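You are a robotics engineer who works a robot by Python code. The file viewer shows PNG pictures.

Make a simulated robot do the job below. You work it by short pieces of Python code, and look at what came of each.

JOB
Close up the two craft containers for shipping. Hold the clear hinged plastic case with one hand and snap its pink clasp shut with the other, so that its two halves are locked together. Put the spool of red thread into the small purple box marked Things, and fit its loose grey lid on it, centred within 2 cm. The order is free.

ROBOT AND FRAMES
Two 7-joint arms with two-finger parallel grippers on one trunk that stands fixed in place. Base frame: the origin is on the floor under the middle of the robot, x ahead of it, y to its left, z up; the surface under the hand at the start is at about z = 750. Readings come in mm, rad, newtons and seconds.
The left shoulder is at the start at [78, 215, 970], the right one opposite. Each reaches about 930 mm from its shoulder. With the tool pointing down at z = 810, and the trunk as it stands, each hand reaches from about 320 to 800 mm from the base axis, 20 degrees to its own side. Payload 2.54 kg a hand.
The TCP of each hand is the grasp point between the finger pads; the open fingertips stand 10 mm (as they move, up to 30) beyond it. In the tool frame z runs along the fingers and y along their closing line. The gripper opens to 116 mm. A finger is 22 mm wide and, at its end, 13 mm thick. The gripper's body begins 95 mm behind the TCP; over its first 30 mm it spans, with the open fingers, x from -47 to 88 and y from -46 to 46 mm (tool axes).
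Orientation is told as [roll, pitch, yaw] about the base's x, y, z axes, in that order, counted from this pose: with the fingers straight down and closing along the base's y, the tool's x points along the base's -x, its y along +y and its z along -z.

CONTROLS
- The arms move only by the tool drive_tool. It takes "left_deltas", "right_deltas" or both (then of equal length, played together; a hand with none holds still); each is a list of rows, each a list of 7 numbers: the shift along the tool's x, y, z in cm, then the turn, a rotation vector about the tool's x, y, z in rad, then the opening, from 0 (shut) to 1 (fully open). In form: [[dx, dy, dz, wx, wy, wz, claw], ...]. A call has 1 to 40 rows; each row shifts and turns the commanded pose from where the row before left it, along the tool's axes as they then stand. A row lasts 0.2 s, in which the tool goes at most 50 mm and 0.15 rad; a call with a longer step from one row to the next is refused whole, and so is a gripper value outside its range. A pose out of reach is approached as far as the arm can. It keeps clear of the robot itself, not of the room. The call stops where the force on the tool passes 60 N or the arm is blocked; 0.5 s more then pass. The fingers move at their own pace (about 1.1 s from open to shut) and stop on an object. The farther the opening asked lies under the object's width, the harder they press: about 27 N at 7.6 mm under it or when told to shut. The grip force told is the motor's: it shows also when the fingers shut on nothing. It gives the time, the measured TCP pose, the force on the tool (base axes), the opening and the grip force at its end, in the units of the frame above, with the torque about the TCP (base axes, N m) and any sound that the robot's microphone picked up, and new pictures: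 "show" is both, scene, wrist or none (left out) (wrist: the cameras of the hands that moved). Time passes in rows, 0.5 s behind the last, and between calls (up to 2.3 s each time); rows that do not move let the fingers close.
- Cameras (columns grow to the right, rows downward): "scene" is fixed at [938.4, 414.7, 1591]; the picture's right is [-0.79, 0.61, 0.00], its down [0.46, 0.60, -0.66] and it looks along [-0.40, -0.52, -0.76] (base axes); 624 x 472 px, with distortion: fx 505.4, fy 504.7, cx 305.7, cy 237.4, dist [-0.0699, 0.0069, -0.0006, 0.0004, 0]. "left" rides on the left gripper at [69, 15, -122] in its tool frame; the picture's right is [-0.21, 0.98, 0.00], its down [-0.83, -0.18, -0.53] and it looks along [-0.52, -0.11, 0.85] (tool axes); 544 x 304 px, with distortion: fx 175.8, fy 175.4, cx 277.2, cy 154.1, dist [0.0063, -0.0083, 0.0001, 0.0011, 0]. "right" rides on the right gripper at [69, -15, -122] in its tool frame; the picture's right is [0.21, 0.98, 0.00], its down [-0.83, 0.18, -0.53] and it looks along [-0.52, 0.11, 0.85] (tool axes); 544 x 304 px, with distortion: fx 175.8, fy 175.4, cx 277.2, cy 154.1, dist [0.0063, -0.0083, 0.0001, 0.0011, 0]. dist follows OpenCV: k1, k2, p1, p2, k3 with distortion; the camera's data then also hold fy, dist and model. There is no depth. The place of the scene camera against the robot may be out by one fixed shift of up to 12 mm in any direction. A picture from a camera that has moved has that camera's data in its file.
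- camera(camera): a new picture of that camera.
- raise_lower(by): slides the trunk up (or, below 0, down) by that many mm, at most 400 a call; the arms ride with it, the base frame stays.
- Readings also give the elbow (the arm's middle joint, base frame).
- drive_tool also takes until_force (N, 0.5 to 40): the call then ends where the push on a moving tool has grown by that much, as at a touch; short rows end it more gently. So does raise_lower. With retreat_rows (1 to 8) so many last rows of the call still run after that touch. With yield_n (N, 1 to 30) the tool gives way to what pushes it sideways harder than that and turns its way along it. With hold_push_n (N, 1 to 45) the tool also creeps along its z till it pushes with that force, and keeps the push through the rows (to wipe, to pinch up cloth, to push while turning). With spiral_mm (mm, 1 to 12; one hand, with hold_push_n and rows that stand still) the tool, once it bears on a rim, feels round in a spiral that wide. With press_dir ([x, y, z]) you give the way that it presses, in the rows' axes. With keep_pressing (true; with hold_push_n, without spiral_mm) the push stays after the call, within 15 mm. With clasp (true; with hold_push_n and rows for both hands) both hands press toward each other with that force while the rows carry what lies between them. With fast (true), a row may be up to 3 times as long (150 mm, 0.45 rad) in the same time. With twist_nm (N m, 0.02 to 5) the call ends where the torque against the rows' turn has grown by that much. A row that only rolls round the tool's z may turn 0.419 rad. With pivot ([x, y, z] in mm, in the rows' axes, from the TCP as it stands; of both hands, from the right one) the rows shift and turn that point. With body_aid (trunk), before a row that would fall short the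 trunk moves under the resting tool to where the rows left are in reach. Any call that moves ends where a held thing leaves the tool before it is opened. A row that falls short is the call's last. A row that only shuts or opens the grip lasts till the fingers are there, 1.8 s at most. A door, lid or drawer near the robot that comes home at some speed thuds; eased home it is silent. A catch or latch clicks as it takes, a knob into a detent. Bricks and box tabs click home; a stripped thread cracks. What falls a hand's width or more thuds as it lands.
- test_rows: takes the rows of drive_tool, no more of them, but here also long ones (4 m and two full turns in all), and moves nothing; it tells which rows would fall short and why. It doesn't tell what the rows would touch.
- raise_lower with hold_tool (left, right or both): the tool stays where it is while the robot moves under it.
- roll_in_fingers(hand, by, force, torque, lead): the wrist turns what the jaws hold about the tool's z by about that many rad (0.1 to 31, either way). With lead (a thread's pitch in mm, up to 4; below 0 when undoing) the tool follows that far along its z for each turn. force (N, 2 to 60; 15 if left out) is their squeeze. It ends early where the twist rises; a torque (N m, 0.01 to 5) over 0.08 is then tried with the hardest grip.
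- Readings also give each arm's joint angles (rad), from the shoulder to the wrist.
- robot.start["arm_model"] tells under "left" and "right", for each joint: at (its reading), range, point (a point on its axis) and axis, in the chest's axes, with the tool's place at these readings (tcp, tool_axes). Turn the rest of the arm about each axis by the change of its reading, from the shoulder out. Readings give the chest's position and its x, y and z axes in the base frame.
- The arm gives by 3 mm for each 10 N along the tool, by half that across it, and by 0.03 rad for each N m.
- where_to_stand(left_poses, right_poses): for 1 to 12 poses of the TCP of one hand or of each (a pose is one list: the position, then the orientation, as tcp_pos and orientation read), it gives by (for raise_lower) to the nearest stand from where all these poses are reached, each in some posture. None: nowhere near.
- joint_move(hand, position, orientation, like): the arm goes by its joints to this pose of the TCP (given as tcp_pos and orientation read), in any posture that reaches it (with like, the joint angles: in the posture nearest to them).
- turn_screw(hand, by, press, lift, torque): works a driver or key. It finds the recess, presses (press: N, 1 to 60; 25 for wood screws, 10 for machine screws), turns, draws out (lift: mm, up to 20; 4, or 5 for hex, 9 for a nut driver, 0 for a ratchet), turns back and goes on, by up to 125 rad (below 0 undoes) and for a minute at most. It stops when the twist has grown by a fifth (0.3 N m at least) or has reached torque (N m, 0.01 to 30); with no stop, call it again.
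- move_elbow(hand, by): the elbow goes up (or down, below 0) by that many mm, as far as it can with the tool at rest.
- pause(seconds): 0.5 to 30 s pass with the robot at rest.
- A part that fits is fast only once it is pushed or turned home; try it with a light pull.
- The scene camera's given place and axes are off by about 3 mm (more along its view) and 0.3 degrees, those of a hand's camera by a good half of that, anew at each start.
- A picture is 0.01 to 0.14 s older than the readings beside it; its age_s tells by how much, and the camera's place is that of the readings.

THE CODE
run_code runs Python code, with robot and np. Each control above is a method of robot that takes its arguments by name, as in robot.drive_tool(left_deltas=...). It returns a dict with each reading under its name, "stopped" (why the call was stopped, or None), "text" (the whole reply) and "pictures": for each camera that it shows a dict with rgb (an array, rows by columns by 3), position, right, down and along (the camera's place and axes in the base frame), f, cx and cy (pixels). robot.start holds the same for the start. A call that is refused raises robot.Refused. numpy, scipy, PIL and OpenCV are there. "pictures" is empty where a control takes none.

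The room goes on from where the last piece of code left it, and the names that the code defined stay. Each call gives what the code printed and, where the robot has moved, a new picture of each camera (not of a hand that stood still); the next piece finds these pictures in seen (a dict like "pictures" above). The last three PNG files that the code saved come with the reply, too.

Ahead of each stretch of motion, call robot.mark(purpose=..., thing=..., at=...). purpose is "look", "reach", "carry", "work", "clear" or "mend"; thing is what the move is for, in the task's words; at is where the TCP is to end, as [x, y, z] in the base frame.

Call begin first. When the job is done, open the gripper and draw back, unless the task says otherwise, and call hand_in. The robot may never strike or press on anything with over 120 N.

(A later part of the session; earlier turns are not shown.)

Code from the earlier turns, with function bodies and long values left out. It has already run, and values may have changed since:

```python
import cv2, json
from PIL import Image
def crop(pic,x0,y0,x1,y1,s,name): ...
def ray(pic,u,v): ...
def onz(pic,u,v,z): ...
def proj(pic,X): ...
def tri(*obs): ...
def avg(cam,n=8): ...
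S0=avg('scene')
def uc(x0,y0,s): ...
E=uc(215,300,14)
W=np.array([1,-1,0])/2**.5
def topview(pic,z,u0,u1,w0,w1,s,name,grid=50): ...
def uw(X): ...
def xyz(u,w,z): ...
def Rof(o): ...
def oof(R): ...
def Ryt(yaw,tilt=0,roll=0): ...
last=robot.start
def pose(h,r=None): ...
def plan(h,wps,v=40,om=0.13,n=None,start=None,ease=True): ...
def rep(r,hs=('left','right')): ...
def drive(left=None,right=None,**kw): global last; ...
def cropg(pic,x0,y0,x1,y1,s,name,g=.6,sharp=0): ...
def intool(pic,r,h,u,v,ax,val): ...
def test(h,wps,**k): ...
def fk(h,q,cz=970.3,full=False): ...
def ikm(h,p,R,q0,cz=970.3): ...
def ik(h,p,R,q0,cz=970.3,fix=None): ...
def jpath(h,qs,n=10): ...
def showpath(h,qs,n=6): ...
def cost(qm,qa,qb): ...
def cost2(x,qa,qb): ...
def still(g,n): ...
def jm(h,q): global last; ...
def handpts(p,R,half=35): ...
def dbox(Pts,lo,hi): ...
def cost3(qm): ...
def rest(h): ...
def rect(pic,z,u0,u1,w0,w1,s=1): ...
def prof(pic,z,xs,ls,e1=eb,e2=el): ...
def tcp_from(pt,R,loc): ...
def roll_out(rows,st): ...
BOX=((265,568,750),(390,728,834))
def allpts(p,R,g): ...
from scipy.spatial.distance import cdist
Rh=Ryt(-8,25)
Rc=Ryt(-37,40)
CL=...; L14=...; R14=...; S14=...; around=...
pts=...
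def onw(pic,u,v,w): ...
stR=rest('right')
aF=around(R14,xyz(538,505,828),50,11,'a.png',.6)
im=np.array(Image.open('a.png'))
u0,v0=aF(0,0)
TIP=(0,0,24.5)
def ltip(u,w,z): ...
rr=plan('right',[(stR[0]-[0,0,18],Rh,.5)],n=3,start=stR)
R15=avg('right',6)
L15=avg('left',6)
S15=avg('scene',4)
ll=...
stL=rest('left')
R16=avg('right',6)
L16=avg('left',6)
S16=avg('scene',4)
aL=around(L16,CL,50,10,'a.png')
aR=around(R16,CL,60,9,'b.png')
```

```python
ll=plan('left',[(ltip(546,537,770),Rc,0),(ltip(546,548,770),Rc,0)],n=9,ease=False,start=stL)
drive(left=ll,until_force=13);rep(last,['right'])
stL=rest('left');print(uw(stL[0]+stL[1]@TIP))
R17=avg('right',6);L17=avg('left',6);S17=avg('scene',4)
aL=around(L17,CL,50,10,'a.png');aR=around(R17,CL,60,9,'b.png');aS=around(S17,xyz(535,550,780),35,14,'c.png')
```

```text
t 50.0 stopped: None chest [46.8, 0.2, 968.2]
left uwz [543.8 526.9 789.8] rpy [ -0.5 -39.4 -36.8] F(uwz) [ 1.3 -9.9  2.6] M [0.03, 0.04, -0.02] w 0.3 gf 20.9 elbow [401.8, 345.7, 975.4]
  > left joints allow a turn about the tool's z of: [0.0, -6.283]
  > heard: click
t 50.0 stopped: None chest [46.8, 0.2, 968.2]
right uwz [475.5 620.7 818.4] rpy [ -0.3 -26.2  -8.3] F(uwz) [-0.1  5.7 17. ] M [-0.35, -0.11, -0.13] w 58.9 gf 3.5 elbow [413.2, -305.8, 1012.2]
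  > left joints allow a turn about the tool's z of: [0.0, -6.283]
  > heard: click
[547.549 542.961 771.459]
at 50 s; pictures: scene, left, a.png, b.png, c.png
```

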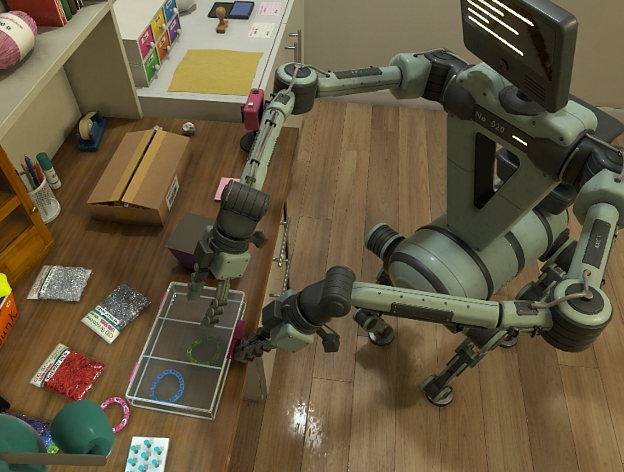

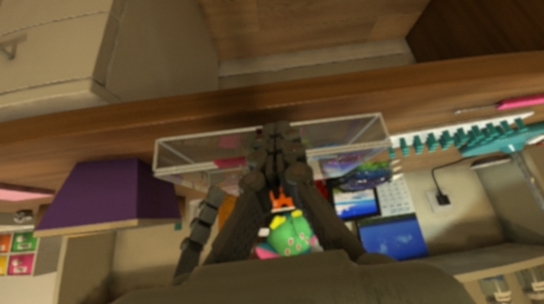

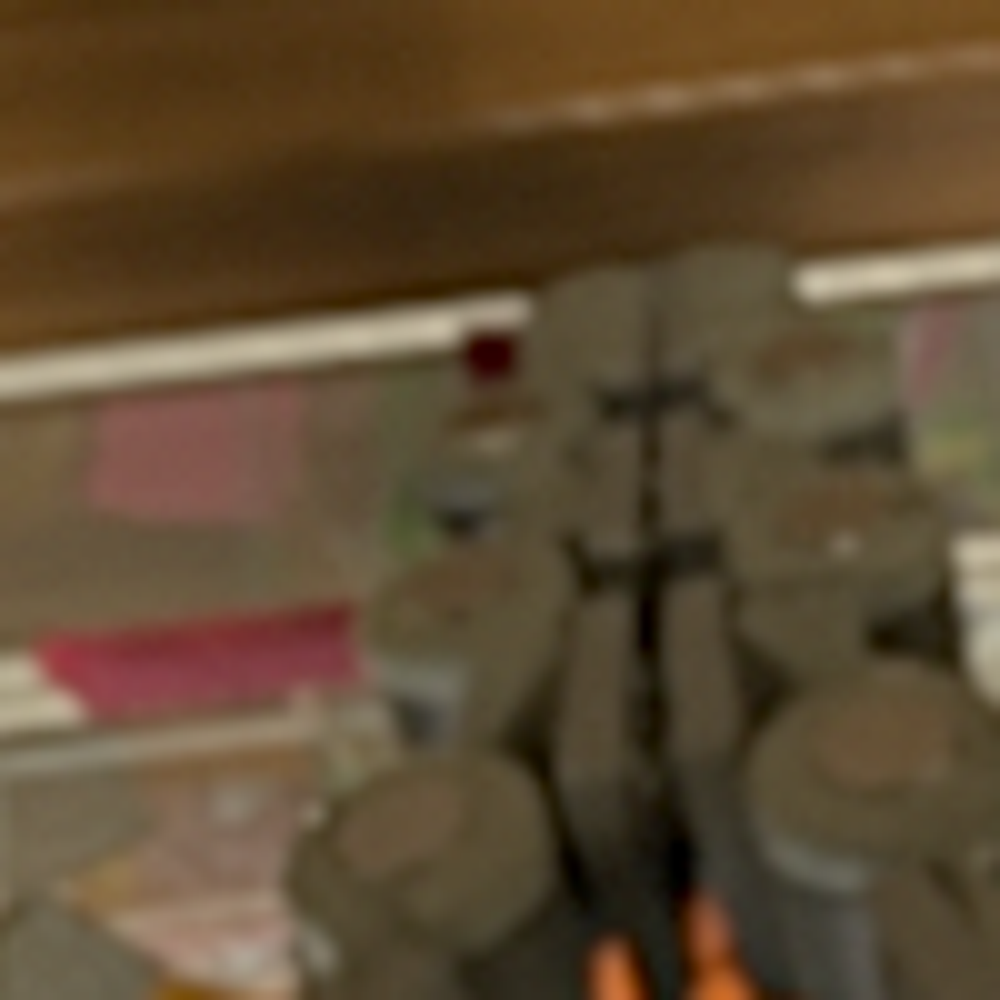

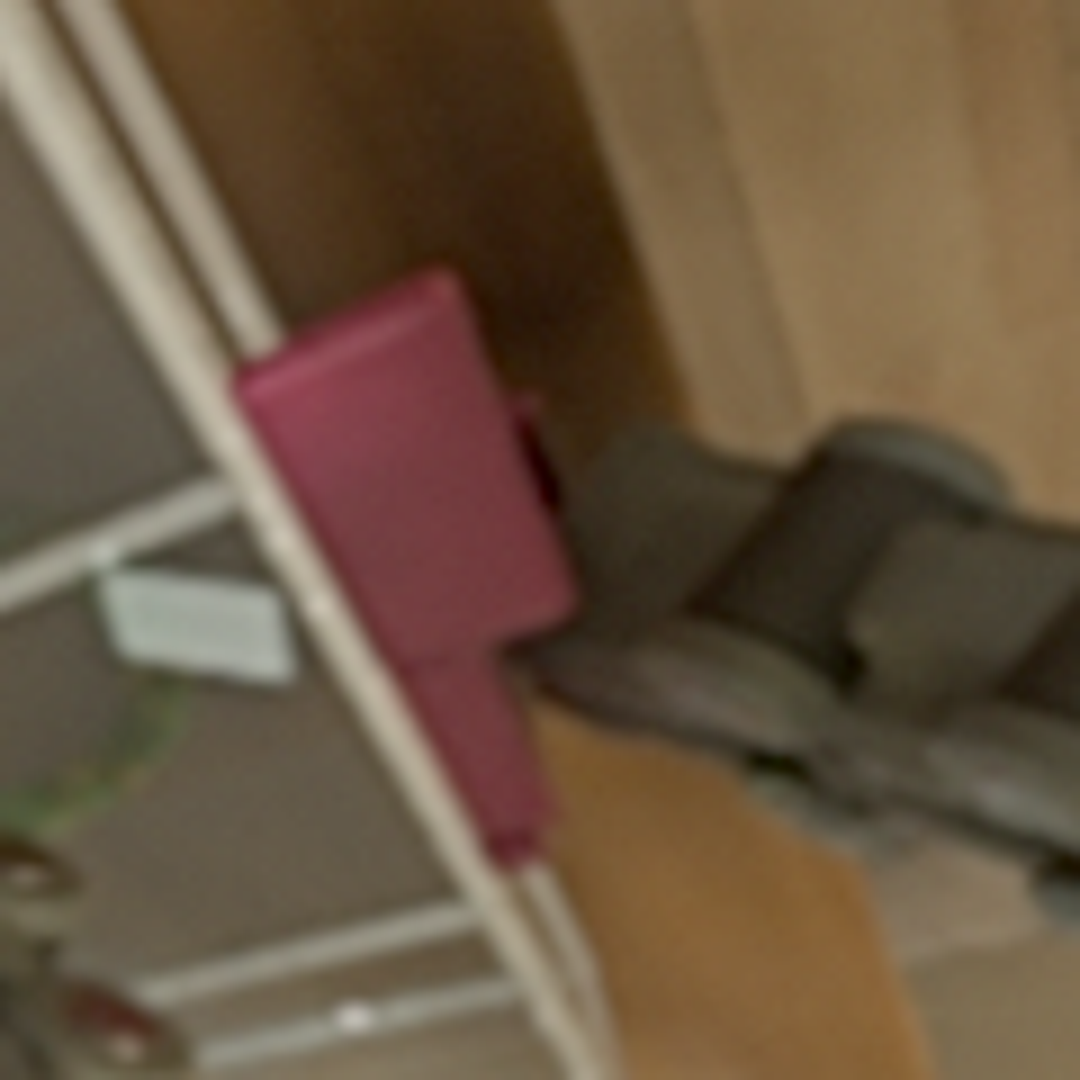

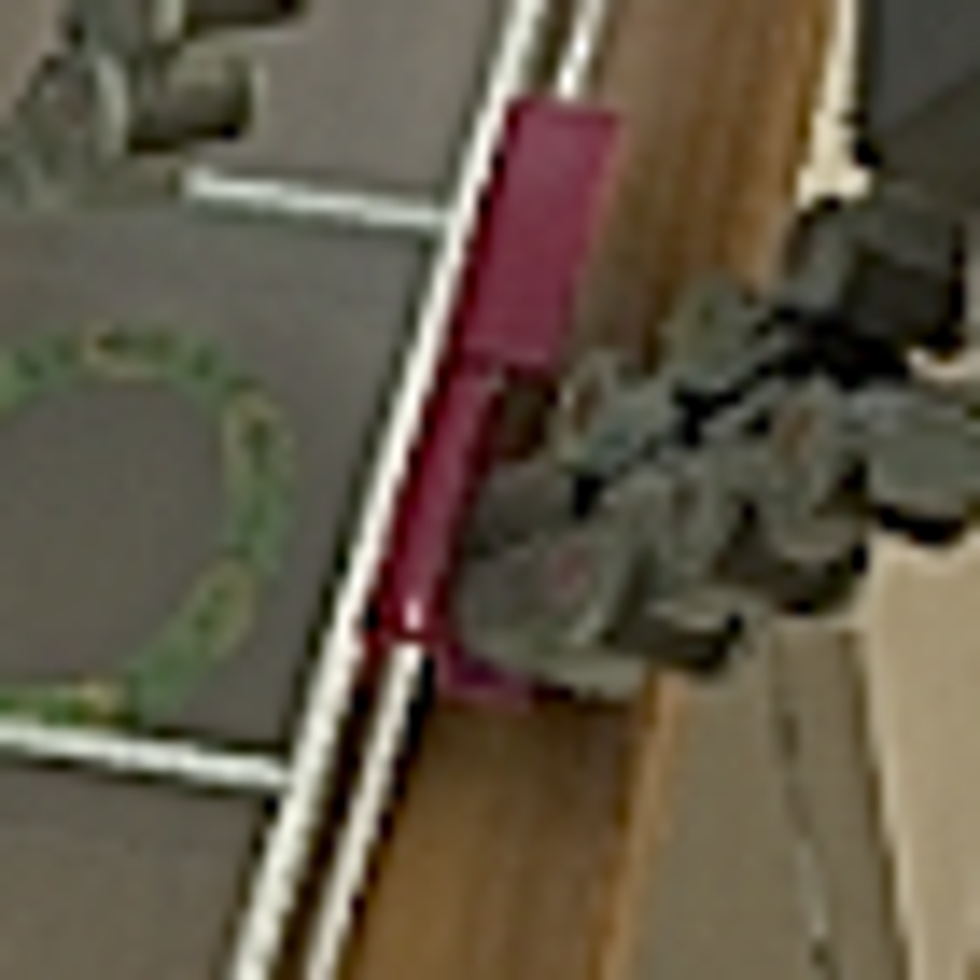

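```python
robot.mark(purpose='clear',thing='pink clasp',at=ltip(552,480,815).tolist())
ll=plan('left',[(ltip(547,515,780),Rc,0),(ltip(552,475,815),Rc,.3)],n=4,start=stL)
drive(left=ll);rep(last,['right'])
R18=avg('right',6);L18=avg('left',6);S18=avg('scene',6)
aL=around(L18,CL,50,10,'a.png');aR=around(R18,CL,60,9,'b.png');aS=around(S18,xyz(535,550,780),30,16,'c.png',.7,.5)
```

```text
t 51.2 stopped: None chest [47.2, -0.2, 968.1]
left uwz [546.6 462.7 831.4] rpy [ -0.1 -40.3 -37.5] F(uwz) [-0.1  0.4  0. ] M [0.04, 0.03, 0.01] w 34.8 gf 0.1 elbow [371.7, 409.4, 993.5]
  > left joints allow a turn about the tool's z of: [0.175, -5.934]
t 51.2 stopped: None chest [47.2, -0.2, 968.1]
right uwz [475.5 620.6 818.3] rpy [ -0.4 -26.1  -8.3] F(uwz) [-1.3  4.9 19.2] M [-0.36, -0.09, -0.1] w 58.9 gf 3.8 elbow [413.2, -305.8, 1012.2]
  > left joints allow a turn about the tool's z of: [0.175, -5.934]
at 51 s; pictures: scene, left, a.png, b.png, c.png
```

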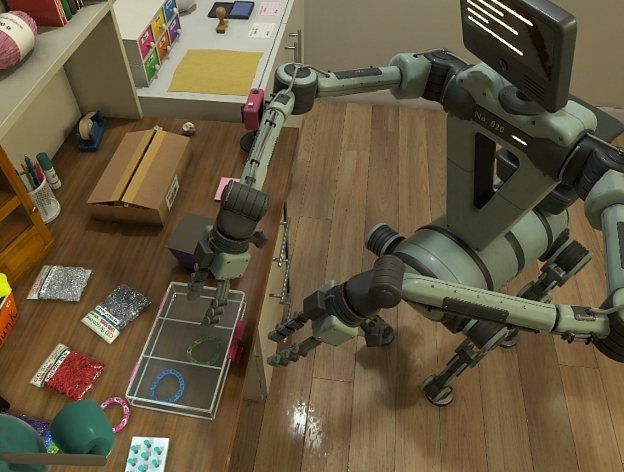

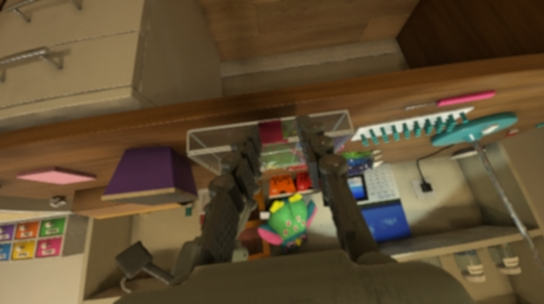

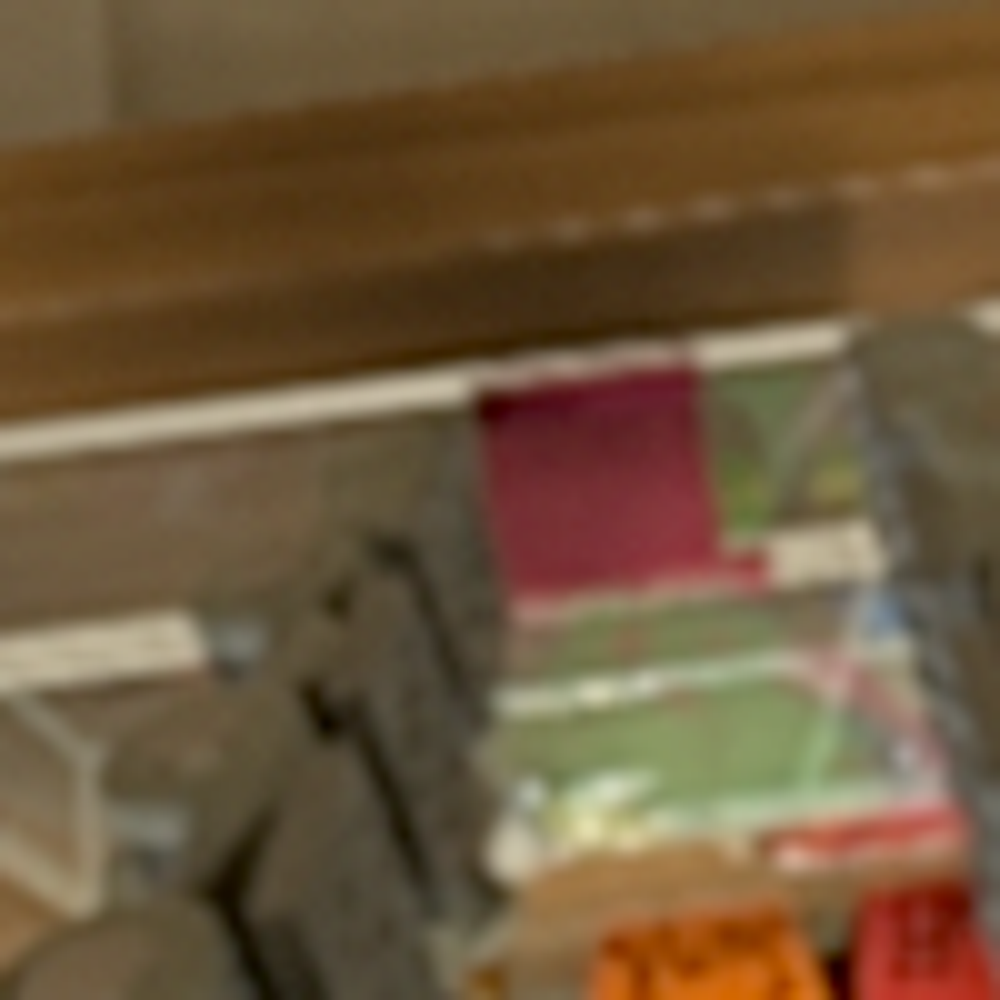

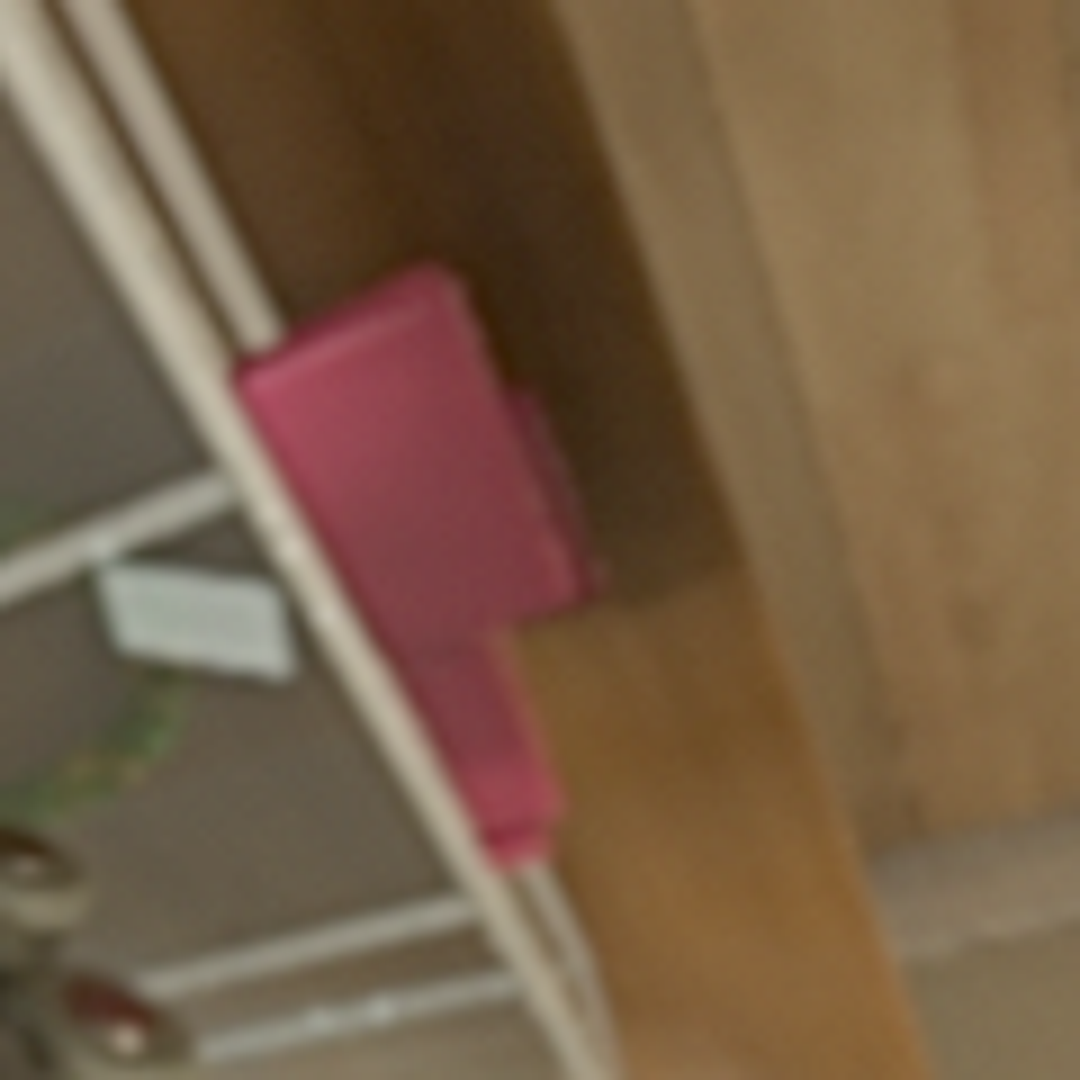

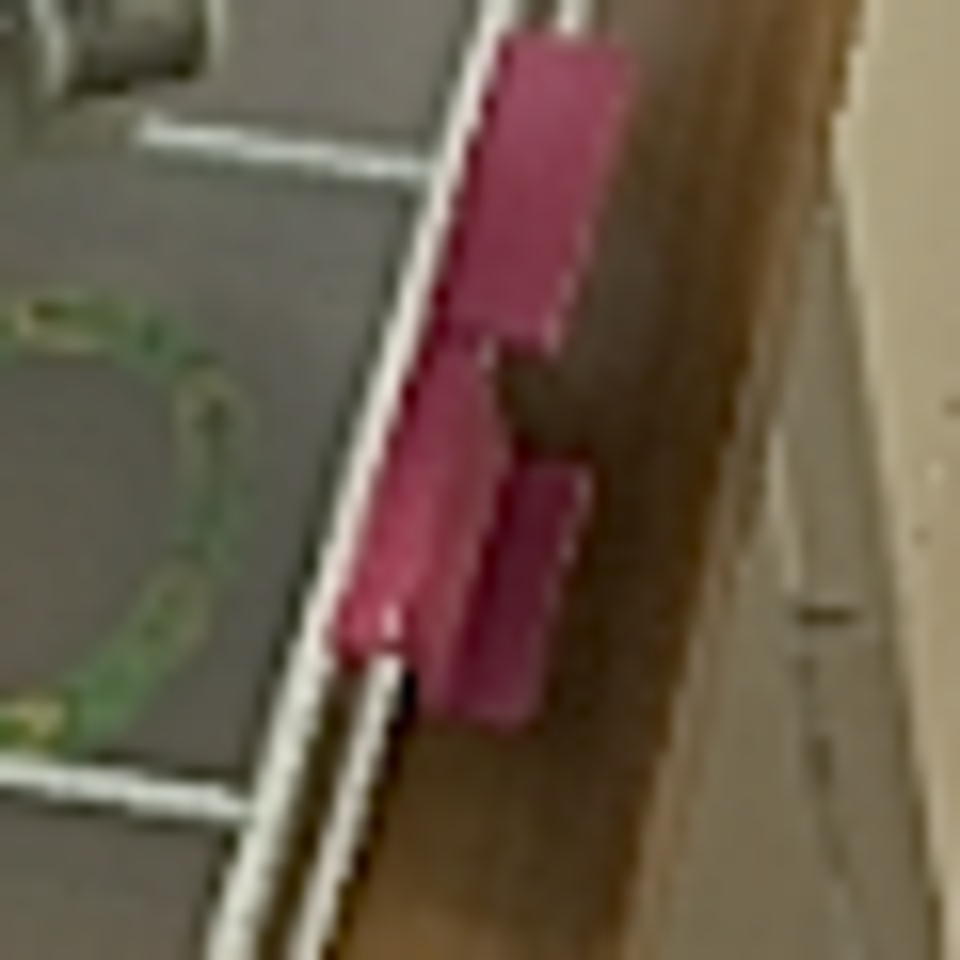

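```python
print('flap top',uw(tri((S18,*aS(412,620)),(L18,*aL(725,590)))[0]),'bottom',uw(tri((S18,*aS(445,712)),(L18,*aL(697,375)))[0]),'lip',uw(tri((S18,*aS(530,722)),(L18,*aL(695,350)))[0]))
stL=rest('left');stR=rest('right')
eR=xyz(385,520,960);eL=xyz(520,370,930)
rr=plan('right',[(stR[0]+[0,0,40],Rh,.5),(stR[0]+xyz(-15,-20,90),Rh,.8),(eR,Rh,1)],n=8,start=stR)
ll=plan('left',[(eL,Ryt(-32,35),1)],n=8,start=stL)
t=robot.test_rows(left_deltas=ll,right_deltas=rr)['text'];print(t)
c1=[round(dbox(allpts(*o),*BOX)) for o in roll_out(rr,stR)];c2=[round(cdist(allpts(*a_),allpts(*b_)).min()) for a_,b_ in zip(roll_out(rr,stR),roll_out(ll,stL))];print(c1,c2)
if t.startswith('every') and min(c2)>50 and min(c1)>20:
    robot.mark(purpose='clear',thing='clear hinged plastic case',at=eR.tolist())
    drive(left=ll,right=rr)
    R19=avg('right',6);L19=avg('left',6);S19=avg('scene',6)
    a_=np.hstack([S0['rgb'][70:450,0:310],S19['rgb'][70:450,0:310]]);Image.fromarray(a_).resize((1550,950),Image.BICUBIC).save('a.png')
    around(S19,xyz(535,550,780),30,14,'b.png',.7,.5);cropg(L19,120,50,420,220,5,'c.png',.7,1)
```

```text
flap top [558.037 552.384 793.208] bottom [556.463 552.14  762.236] lip [556.533 542.318 763.462]
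every row is in reach
[38, 44, 47, 56, 72, 85, 93, 96] [86, 95, 100, 103, 99, 89, 78, 68]
t 54.0 stopped: None chest [46.6, 0.9, 967.3]
left uwz [517.9 370.5 929.6] rpy [  0.2 -34.9 -32.2] F(uwz) [-0.1  0.1  0.6] M [-0.03, 0.01, 0.02] w 115.6 gf 0.1 elbow [328.9, 449.9, 1045.5]
right uwz [384.5 521.3 949.6] rpy [  0.5 -23.9  -8. ] F(uwz) [-0.2 -0.2  0.6] M [-0.04, 0.02, 0.0] w 115.9 gf 0.0 elbow [371.5, -366.7, 1081.3]
  > left joints allow a turn about the tool's z of: [0.349, -5.585]
  > right joints allow a turn about the tool's z of: [1.745, -4.014]
at 54 s; pictures: scene, right, left, a.png, b.png, c.png
```

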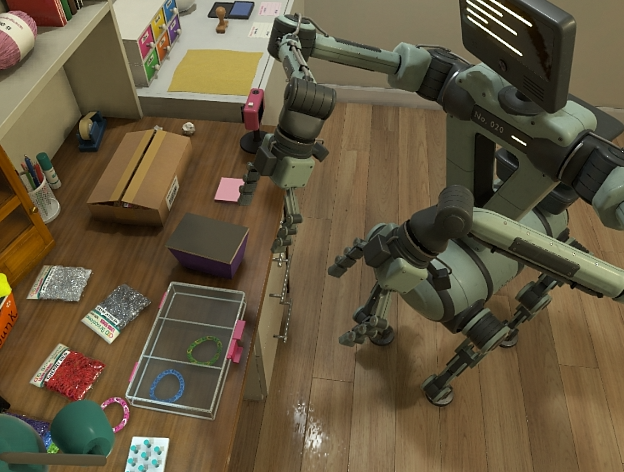

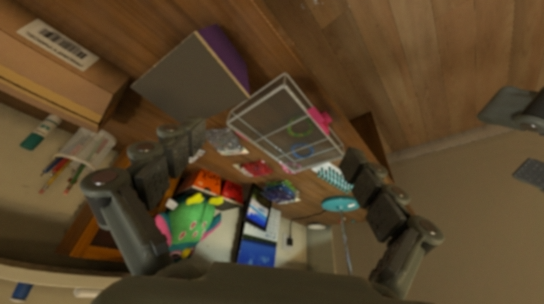

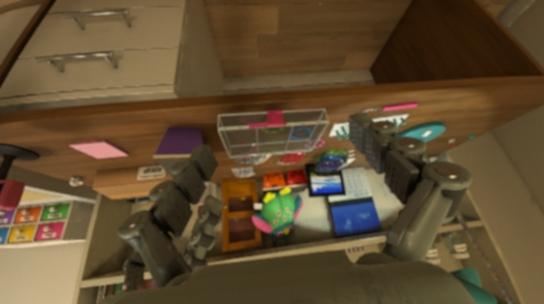

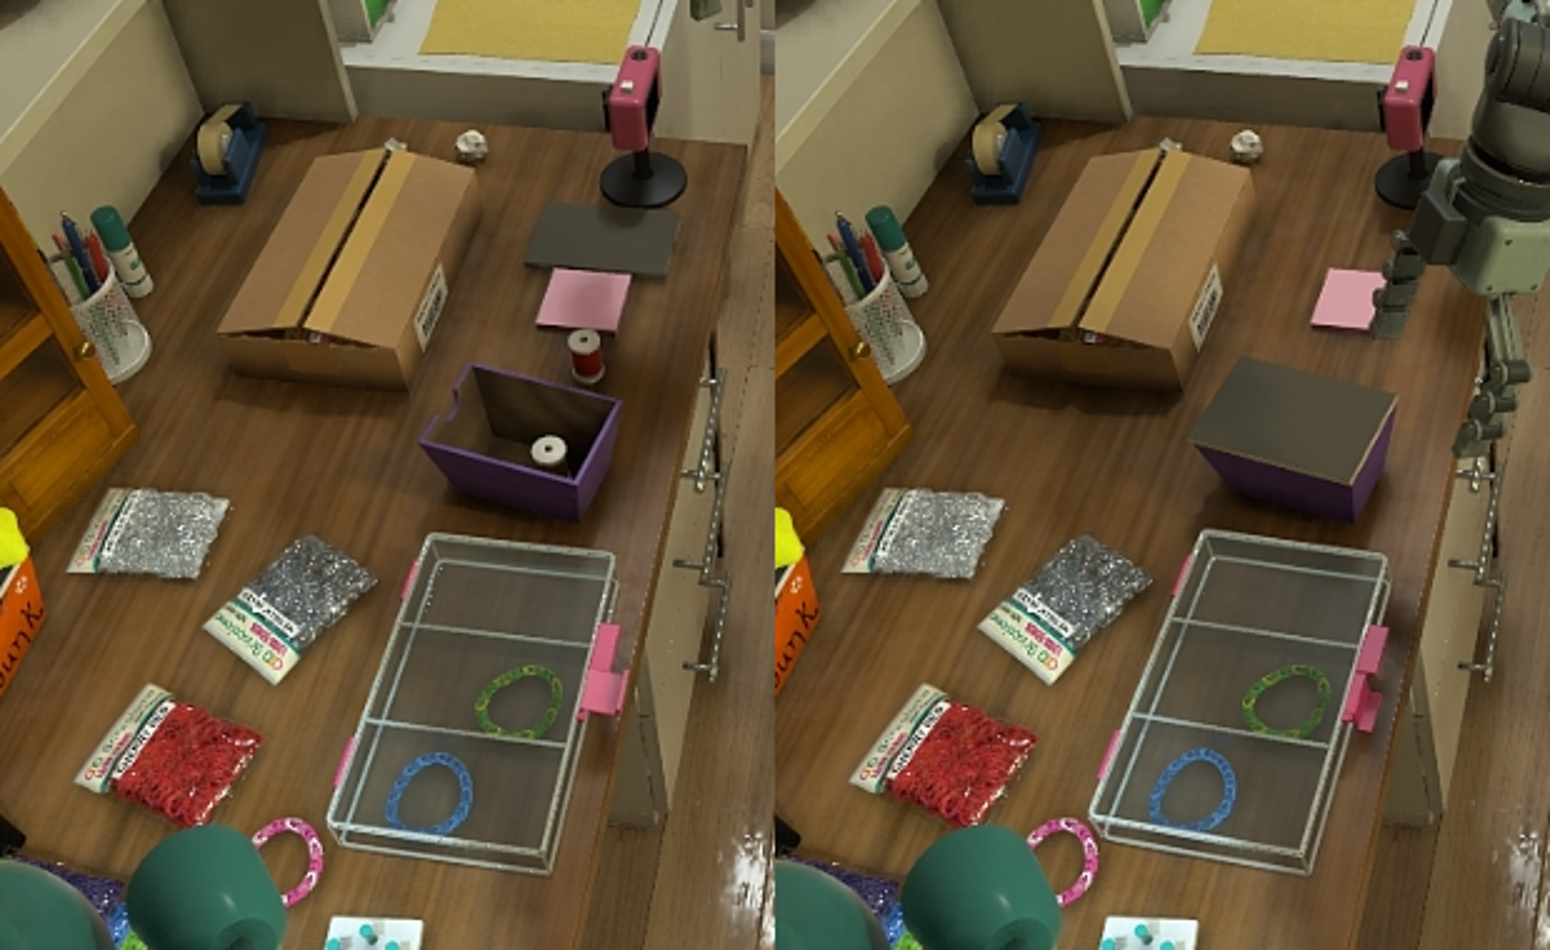

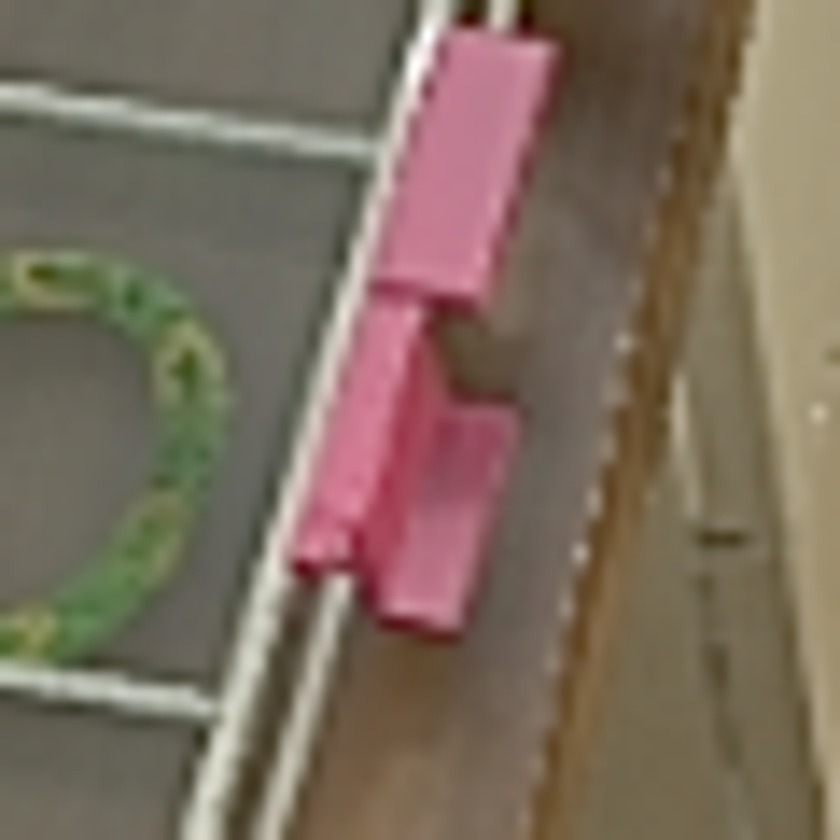

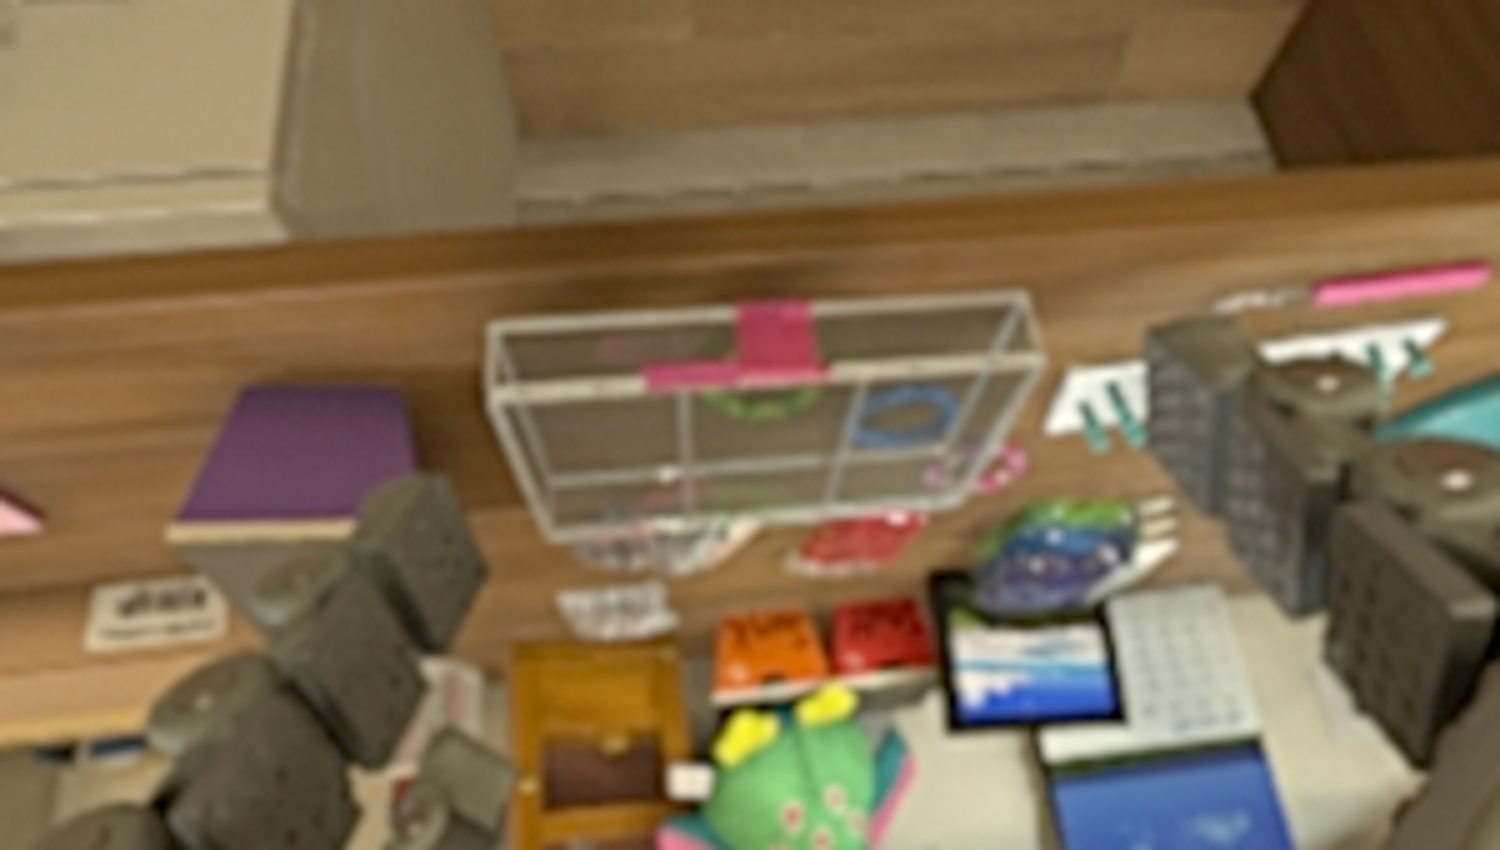

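Request:
hand_in()

```text
Handed in.
```

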